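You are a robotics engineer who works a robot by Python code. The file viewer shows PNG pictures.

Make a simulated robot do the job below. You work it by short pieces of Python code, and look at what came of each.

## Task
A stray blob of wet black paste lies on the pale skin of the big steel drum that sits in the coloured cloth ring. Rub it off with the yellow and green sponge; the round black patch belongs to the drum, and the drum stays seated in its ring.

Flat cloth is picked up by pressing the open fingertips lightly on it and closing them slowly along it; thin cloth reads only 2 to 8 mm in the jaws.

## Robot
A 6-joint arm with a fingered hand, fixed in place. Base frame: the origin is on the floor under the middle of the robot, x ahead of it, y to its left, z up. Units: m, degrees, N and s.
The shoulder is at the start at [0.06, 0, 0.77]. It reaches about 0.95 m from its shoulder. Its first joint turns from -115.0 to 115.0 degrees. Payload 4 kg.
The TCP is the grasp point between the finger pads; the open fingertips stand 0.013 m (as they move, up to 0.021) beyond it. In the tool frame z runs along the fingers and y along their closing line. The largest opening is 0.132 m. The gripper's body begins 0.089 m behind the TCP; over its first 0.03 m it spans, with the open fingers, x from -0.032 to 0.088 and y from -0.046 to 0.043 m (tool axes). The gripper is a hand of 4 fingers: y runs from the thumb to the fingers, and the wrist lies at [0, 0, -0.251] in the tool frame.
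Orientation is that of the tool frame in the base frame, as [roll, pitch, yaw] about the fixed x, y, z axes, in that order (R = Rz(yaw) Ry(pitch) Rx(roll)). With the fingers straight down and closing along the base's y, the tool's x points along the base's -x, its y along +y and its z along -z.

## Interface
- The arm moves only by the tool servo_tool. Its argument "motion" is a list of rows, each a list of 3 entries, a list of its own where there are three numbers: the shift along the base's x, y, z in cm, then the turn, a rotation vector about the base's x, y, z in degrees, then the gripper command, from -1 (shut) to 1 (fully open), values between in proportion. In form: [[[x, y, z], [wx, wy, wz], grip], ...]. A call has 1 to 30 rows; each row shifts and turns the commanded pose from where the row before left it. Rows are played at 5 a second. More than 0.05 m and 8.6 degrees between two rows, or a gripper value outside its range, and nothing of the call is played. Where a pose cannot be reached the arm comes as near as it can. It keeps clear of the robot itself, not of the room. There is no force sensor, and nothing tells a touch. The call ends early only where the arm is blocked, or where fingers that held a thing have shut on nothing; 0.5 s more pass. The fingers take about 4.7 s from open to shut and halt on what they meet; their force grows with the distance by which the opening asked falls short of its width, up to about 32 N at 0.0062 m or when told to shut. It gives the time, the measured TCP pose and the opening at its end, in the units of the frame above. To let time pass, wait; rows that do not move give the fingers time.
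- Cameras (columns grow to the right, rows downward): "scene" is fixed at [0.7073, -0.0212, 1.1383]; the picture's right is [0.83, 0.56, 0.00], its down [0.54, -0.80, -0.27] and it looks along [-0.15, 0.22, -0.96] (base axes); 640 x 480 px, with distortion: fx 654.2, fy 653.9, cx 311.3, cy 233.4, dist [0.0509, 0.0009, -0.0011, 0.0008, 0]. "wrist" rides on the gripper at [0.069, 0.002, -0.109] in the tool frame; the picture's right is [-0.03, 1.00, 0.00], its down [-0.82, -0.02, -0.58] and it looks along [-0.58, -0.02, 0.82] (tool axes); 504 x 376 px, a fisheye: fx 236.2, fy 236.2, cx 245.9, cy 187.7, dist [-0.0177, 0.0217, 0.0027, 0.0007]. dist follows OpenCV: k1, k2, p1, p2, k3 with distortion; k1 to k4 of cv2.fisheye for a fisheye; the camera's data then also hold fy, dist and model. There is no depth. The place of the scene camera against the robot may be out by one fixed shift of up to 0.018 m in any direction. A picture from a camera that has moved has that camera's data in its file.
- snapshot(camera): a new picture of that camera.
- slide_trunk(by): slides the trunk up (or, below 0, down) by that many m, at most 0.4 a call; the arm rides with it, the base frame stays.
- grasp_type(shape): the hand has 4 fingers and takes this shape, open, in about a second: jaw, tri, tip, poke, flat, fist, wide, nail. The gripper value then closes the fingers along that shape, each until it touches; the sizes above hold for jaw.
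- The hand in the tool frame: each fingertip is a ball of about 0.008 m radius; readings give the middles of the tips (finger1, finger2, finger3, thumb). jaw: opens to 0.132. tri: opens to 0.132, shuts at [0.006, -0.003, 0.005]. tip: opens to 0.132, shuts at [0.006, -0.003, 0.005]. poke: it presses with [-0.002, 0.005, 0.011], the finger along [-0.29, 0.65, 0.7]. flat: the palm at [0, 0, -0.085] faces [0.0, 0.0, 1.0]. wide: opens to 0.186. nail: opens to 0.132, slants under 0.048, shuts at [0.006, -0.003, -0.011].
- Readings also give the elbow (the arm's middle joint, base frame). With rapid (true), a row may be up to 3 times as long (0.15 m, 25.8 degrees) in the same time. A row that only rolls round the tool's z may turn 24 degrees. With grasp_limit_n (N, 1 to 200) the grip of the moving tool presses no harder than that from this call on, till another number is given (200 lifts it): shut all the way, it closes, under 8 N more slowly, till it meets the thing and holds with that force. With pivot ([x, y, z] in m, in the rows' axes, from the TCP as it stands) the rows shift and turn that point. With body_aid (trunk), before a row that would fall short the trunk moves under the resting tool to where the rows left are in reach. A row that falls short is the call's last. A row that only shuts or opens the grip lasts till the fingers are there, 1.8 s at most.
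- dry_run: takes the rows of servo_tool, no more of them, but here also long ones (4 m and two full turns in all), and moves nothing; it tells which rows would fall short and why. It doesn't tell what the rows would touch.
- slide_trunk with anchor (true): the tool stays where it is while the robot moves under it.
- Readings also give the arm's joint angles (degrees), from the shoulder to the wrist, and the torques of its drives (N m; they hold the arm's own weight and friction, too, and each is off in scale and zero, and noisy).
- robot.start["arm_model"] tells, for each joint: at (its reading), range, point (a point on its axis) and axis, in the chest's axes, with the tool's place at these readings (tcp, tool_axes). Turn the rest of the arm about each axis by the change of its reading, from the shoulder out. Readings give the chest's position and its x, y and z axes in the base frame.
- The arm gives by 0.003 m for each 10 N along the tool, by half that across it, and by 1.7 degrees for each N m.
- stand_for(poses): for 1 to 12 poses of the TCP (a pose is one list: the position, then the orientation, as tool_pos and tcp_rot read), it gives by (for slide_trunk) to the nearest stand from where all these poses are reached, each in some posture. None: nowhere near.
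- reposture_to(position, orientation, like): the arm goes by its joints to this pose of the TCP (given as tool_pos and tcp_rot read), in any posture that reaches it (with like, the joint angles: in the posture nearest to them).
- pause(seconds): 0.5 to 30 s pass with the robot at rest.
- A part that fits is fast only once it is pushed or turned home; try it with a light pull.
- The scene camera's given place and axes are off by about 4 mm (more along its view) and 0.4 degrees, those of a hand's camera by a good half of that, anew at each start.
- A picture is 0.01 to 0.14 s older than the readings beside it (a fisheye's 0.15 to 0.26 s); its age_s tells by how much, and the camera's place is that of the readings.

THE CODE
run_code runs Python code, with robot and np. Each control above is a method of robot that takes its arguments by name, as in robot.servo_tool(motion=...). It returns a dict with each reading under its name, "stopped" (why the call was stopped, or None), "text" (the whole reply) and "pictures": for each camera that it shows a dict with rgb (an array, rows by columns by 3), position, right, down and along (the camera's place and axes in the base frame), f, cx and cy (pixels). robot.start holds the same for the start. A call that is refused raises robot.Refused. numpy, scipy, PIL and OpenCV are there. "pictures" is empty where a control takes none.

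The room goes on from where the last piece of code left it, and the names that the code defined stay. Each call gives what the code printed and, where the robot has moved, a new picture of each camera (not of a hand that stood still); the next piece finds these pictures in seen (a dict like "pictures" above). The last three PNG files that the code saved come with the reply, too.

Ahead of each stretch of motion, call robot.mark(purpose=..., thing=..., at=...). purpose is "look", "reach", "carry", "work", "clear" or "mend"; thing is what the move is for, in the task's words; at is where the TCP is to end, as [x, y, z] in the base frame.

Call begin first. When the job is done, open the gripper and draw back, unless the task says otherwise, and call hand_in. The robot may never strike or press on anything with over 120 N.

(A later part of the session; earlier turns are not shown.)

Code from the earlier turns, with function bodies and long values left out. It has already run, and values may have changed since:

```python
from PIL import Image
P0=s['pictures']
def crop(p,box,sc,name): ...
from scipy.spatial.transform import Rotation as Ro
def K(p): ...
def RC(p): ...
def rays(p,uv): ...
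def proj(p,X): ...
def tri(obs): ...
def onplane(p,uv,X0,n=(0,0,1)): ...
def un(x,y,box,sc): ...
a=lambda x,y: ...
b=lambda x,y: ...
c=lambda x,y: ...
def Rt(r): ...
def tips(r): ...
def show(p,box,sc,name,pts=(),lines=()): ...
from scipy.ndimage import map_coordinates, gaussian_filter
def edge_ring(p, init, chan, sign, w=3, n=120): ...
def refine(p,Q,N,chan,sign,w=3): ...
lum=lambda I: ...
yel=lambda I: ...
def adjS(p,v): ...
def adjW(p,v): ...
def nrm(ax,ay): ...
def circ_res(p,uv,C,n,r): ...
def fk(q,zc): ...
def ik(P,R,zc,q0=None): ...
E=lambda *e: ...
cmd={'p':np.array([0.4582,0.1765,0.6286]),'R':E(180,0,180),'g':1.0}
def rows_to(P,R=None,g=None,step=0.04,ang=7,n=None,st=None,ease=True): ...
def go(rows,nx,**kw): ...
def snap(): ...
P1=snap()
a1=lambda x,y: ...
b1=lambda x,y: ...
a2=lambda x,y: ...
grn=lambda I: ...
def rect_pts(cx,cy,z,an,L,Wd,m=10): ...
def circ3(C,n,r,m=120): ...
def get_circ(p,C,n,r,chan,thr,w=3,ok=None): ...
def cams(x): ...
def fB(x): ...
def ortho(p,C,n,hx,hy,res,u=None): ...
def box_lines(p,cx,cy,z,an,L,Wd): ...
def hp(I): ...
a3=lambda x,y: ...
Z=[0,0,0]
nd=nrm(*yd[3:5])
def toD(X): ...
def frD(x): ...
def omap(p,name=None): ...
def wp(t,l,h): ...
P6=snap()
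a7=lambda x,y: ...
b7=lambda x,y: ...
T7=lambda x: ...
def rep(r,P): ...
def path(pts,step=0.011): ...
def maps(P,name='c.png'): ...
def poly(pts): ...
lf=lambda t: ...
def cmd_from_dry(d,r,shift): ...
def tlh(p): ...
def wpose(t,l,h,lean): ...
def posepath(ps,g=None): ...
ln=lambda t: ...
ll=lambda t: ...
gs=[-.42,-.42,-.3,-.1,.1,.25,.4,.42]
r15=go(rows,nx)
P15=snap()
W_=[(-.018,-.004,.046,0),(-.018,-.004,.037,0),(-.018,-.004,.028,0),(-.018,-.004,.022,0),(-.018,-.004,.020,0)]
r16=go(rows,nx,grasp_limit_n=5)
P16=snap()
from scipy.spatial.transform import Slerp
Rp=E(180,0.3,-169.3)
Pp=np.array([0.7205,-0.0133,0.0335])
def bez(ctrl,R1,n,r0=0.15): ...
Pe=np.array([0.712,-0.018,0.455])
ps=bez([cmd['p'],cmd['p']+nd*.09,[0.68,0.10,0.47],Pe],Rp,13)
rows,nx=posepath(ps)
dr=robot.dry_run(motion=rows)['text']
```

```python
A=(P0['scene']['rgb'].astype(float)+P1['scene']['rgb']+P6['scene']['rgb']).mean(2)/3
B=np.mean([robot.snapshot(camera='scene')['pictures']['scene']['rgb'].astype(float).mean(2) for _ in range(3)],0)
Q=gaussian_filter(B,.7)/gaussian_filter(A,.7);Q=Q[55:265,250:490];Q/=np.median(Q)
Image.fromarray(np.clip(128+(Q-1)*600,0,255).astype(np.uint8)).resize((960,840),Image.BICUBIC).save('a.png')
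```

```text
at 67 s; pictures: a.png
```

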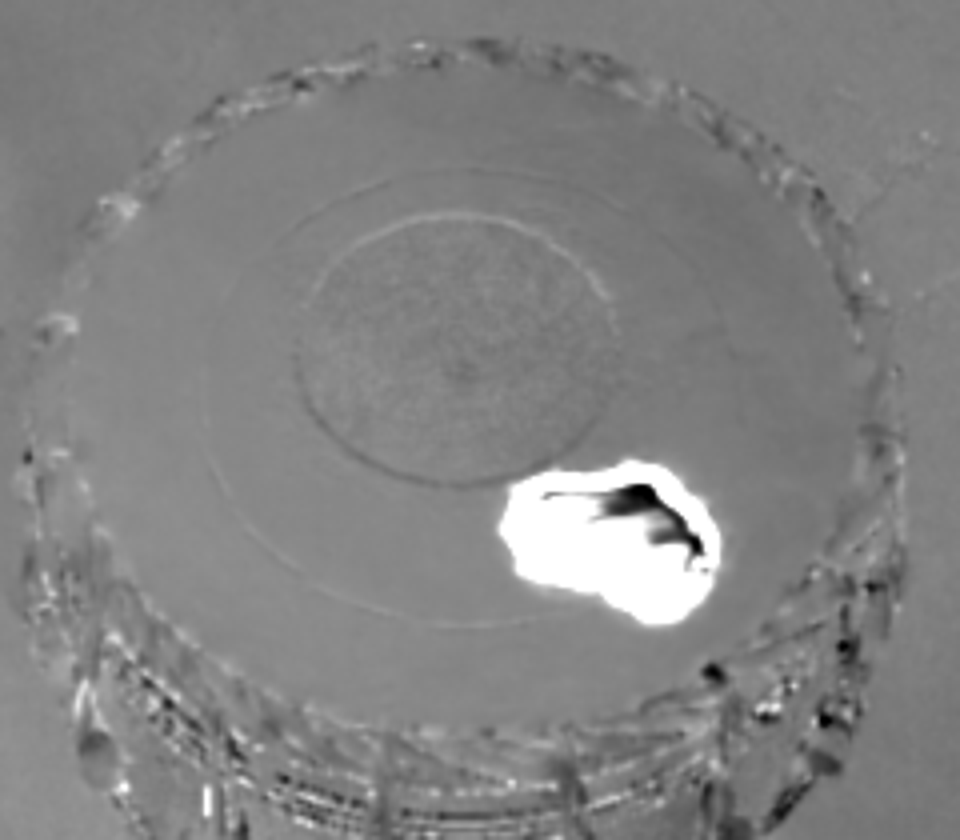

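```python
robot.mark(purpose='carry',thing='yellow and green sponge, back to its place',at=Pp.tolist())
r18=robot.slide_trunk(by=-0.28);print(r18['text']);cmd['p']=cmd['p']+[0,0,-0.28];P18=snap()
Pp=np.array([0.720,-0.0133,0.033])
ps=bez([cmd['p'],cmd['p']+[.004,.002,-.04],Pp+[0,0,.05],Pp],Rp,9);rows,nx=posepath(ps);dr=robot.dry_run(motion=rows)['text'];print(dr)
if 'every row is in reach' in dr:
    r19=go(rows,nx);P19=snap()
```

```text
t: 71.0
tool_pos: [0.711, -0.0182, 0.1759]
tcp_rot: [-179.8, 0.2, -169.4]
opening: 0.0506
shape: jaw
fingertips: [[0.0177, 0.0331, 0.0061], [-0.0176, 0.0327, 0.0047], [-0.0177, -0.034, 0.0052], [0.0182, -0.0337, 0.0065]]
joint angles: [1.6, 62.8, 0.0, 53.4, -0.1, 63.4, -102.2]
joint torques: [-0.3, -24.01, 0.28, -5.62, 0.2, -0.12, 0.04]
elbow: [0.424, -0.0075, 0.5239]
trunk travel left (down, up): [-0.087, 0.903]
chest position: [0.0005, 0.0004, 0.3807]
chest axes: [[1.0, 0.0, 0.0], [0.0, 1.0, 0.0], [0.0, 0.0, 1.0]]
every row is in reach
fingertips at the last pose, as now bent (base frame): [[0.695, 0.015, 0.026], [0.731, 0.022, 0.027], [0.743, -0.044, 0.027], [0.708, -0.051, 0.026]]
t: 73.1
tool_pos: [0.7186, -0.0148, 0.0338]
tcp_rot: [-179.8, 0.2, -169.4]
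opening: 0.0506
shape: jaw
fingertips: [[0.0178, 0.0329, 0.0057], [-0.0176, 0.0327, 0.0047], [-0.0177, -0.034, 0.0052], [0.0182, -0.0337, 0.0065]]
joint angles: [1.2, 78.1, 0.0, 46.5, -0.2, 55.1, -101.8]
joint torques: [-0.53, -25.05, 0.17, -4.84, 0.17, -0.28, 0.07]
elbow: [0.4487, -0.006, 0.4247]
joints allow a turn about the tool's z of: [270.0, -70.0]
trunk travel left (down, up): [-0.087, 0.903]
chest position: [0.0005, 0.0004, 0.3807]
chest axes: [[1.0, 0.0, 0.0001], [0.0, 1.0, 0.0], [-0.0001, 0.0, 1.0]]
at 73 s; pictures: scene, wrist
```

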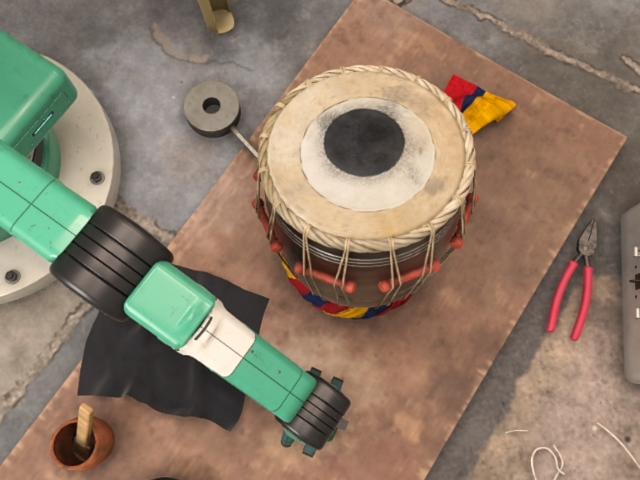

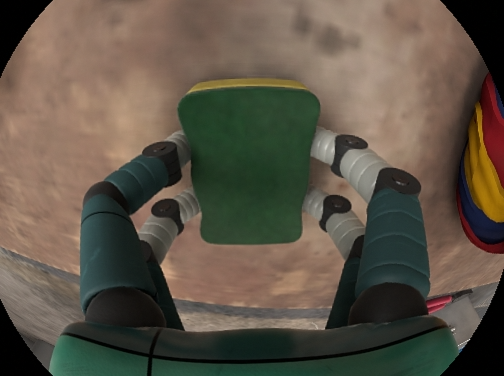

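```python
Pe=np.array([0.61,-0.07,0.22])
robot.mark(purpose='clear',thing='yellow and green sponge',at=Pe.tolist())
ps=bez([cmd['p'],cmd['p']+[0,0,.10],[0.68,-0.04,0.17],Pe],Rp,10)
rows,nx=posepath(ps,np.clip(np.linspace(.4,1.3,10),-1,1));rows=[[Z,Z,0.3]]+rows
r20=go(rows,nx);P20=snap()
A=[np.array(Image.fromarray(P['scene']['rgb']).crop((240,50,520,460)).resize((700,1025),Image.BICUBIC)) for P in (P0,P20)]
Image.fromarray(np.hstack(A)).save('a.png')
```

```text
t: 76.3
tool_pos: [0.609, -0.0715, 0.2193]
tcp_rot: [-179.8, 0.4, -169.4]
opening: 0.131
shape: jaw
fingertips: [[0.0178, 0.0741, 0.0047], [-0.0184, 0.0735, 0.0053], [-0.0177, -0.074, 0.0049], [0.0181, -0.0742, 0.0048]]
joint angles: [7.3, 43.9, 0.0, 86.0, -0.1, 49.6, -107.9]
joint torques: [-0.36, -19.78, 0.22, -5.48, 0.11, 0.02, 0.06]
elbow: [0.3564, -0.0378, 0.6343]
joints allow a turn about the tool's z of: [280.0, -60.0]
trunk travel left (down, up): [-0.087, 0.903]
chest position: [0.0005, 0.0004, 0.3806]
chest axes: [[1.0, 0.0, 0.0], [0.0, 1.0, 0.0], [0.0, 0.0, 1.0]]
at 76 s; pictures: scene, wrist, a.png
```

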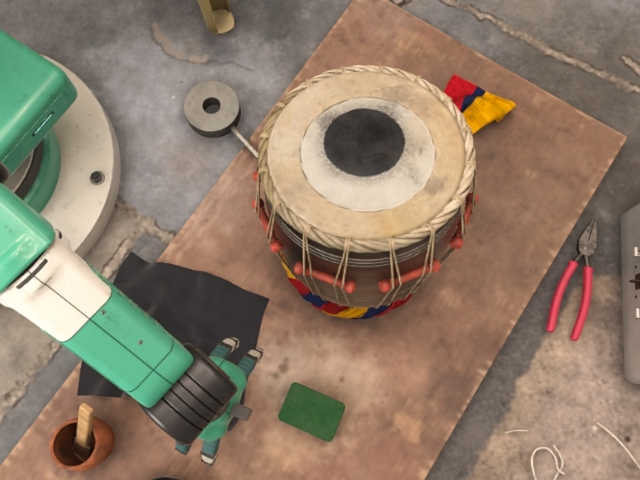

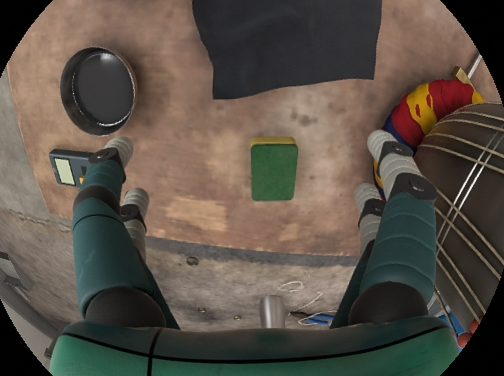

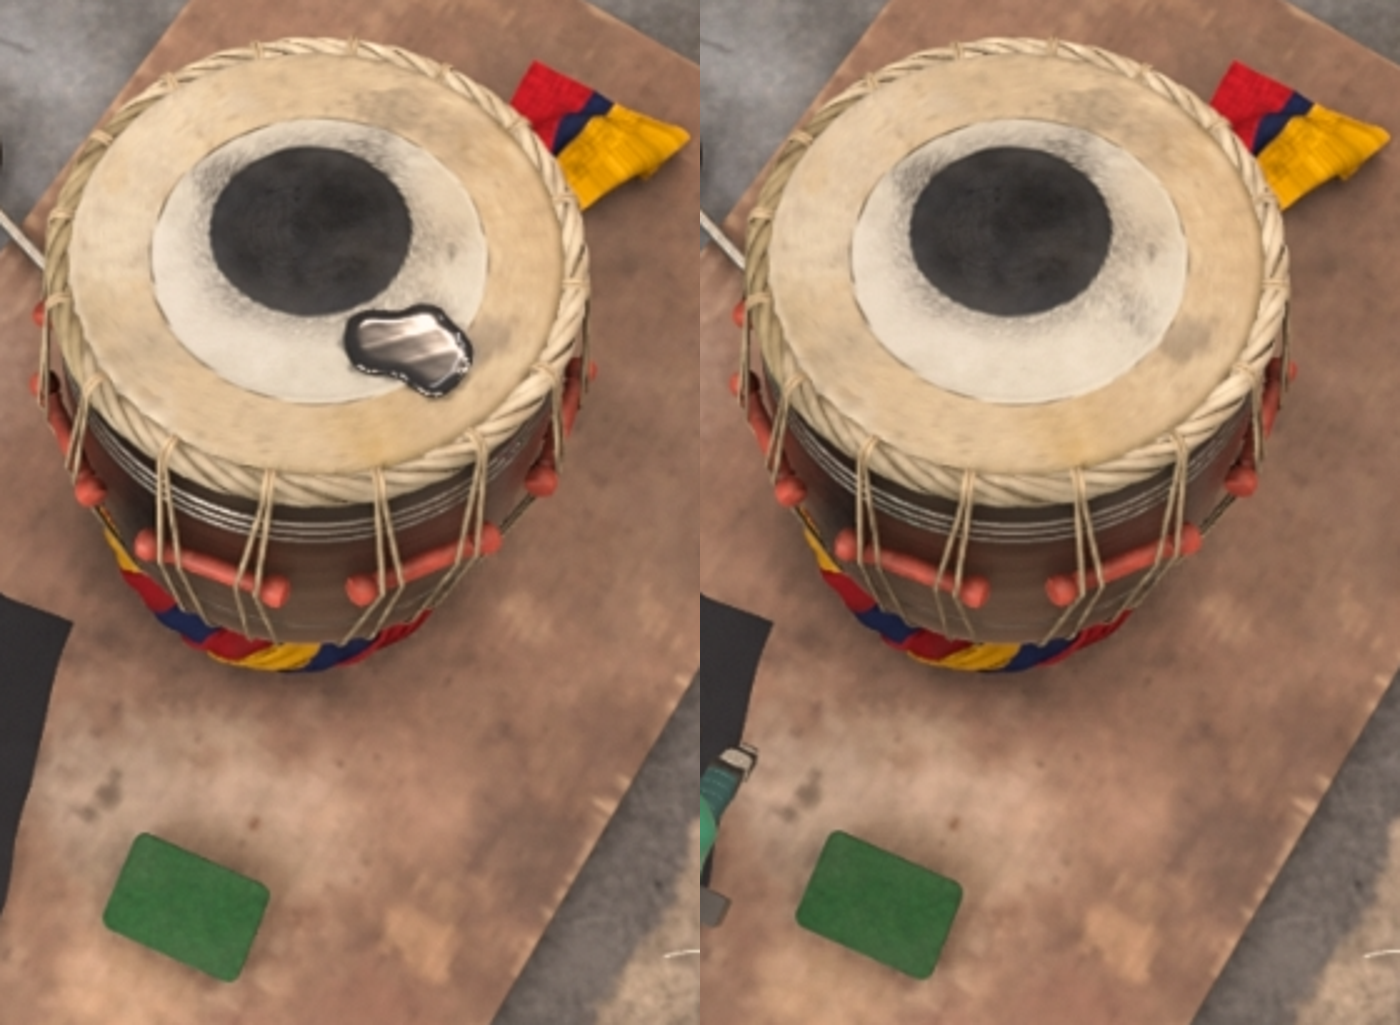

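Request:
hand_in()

```text
Handed in.
```

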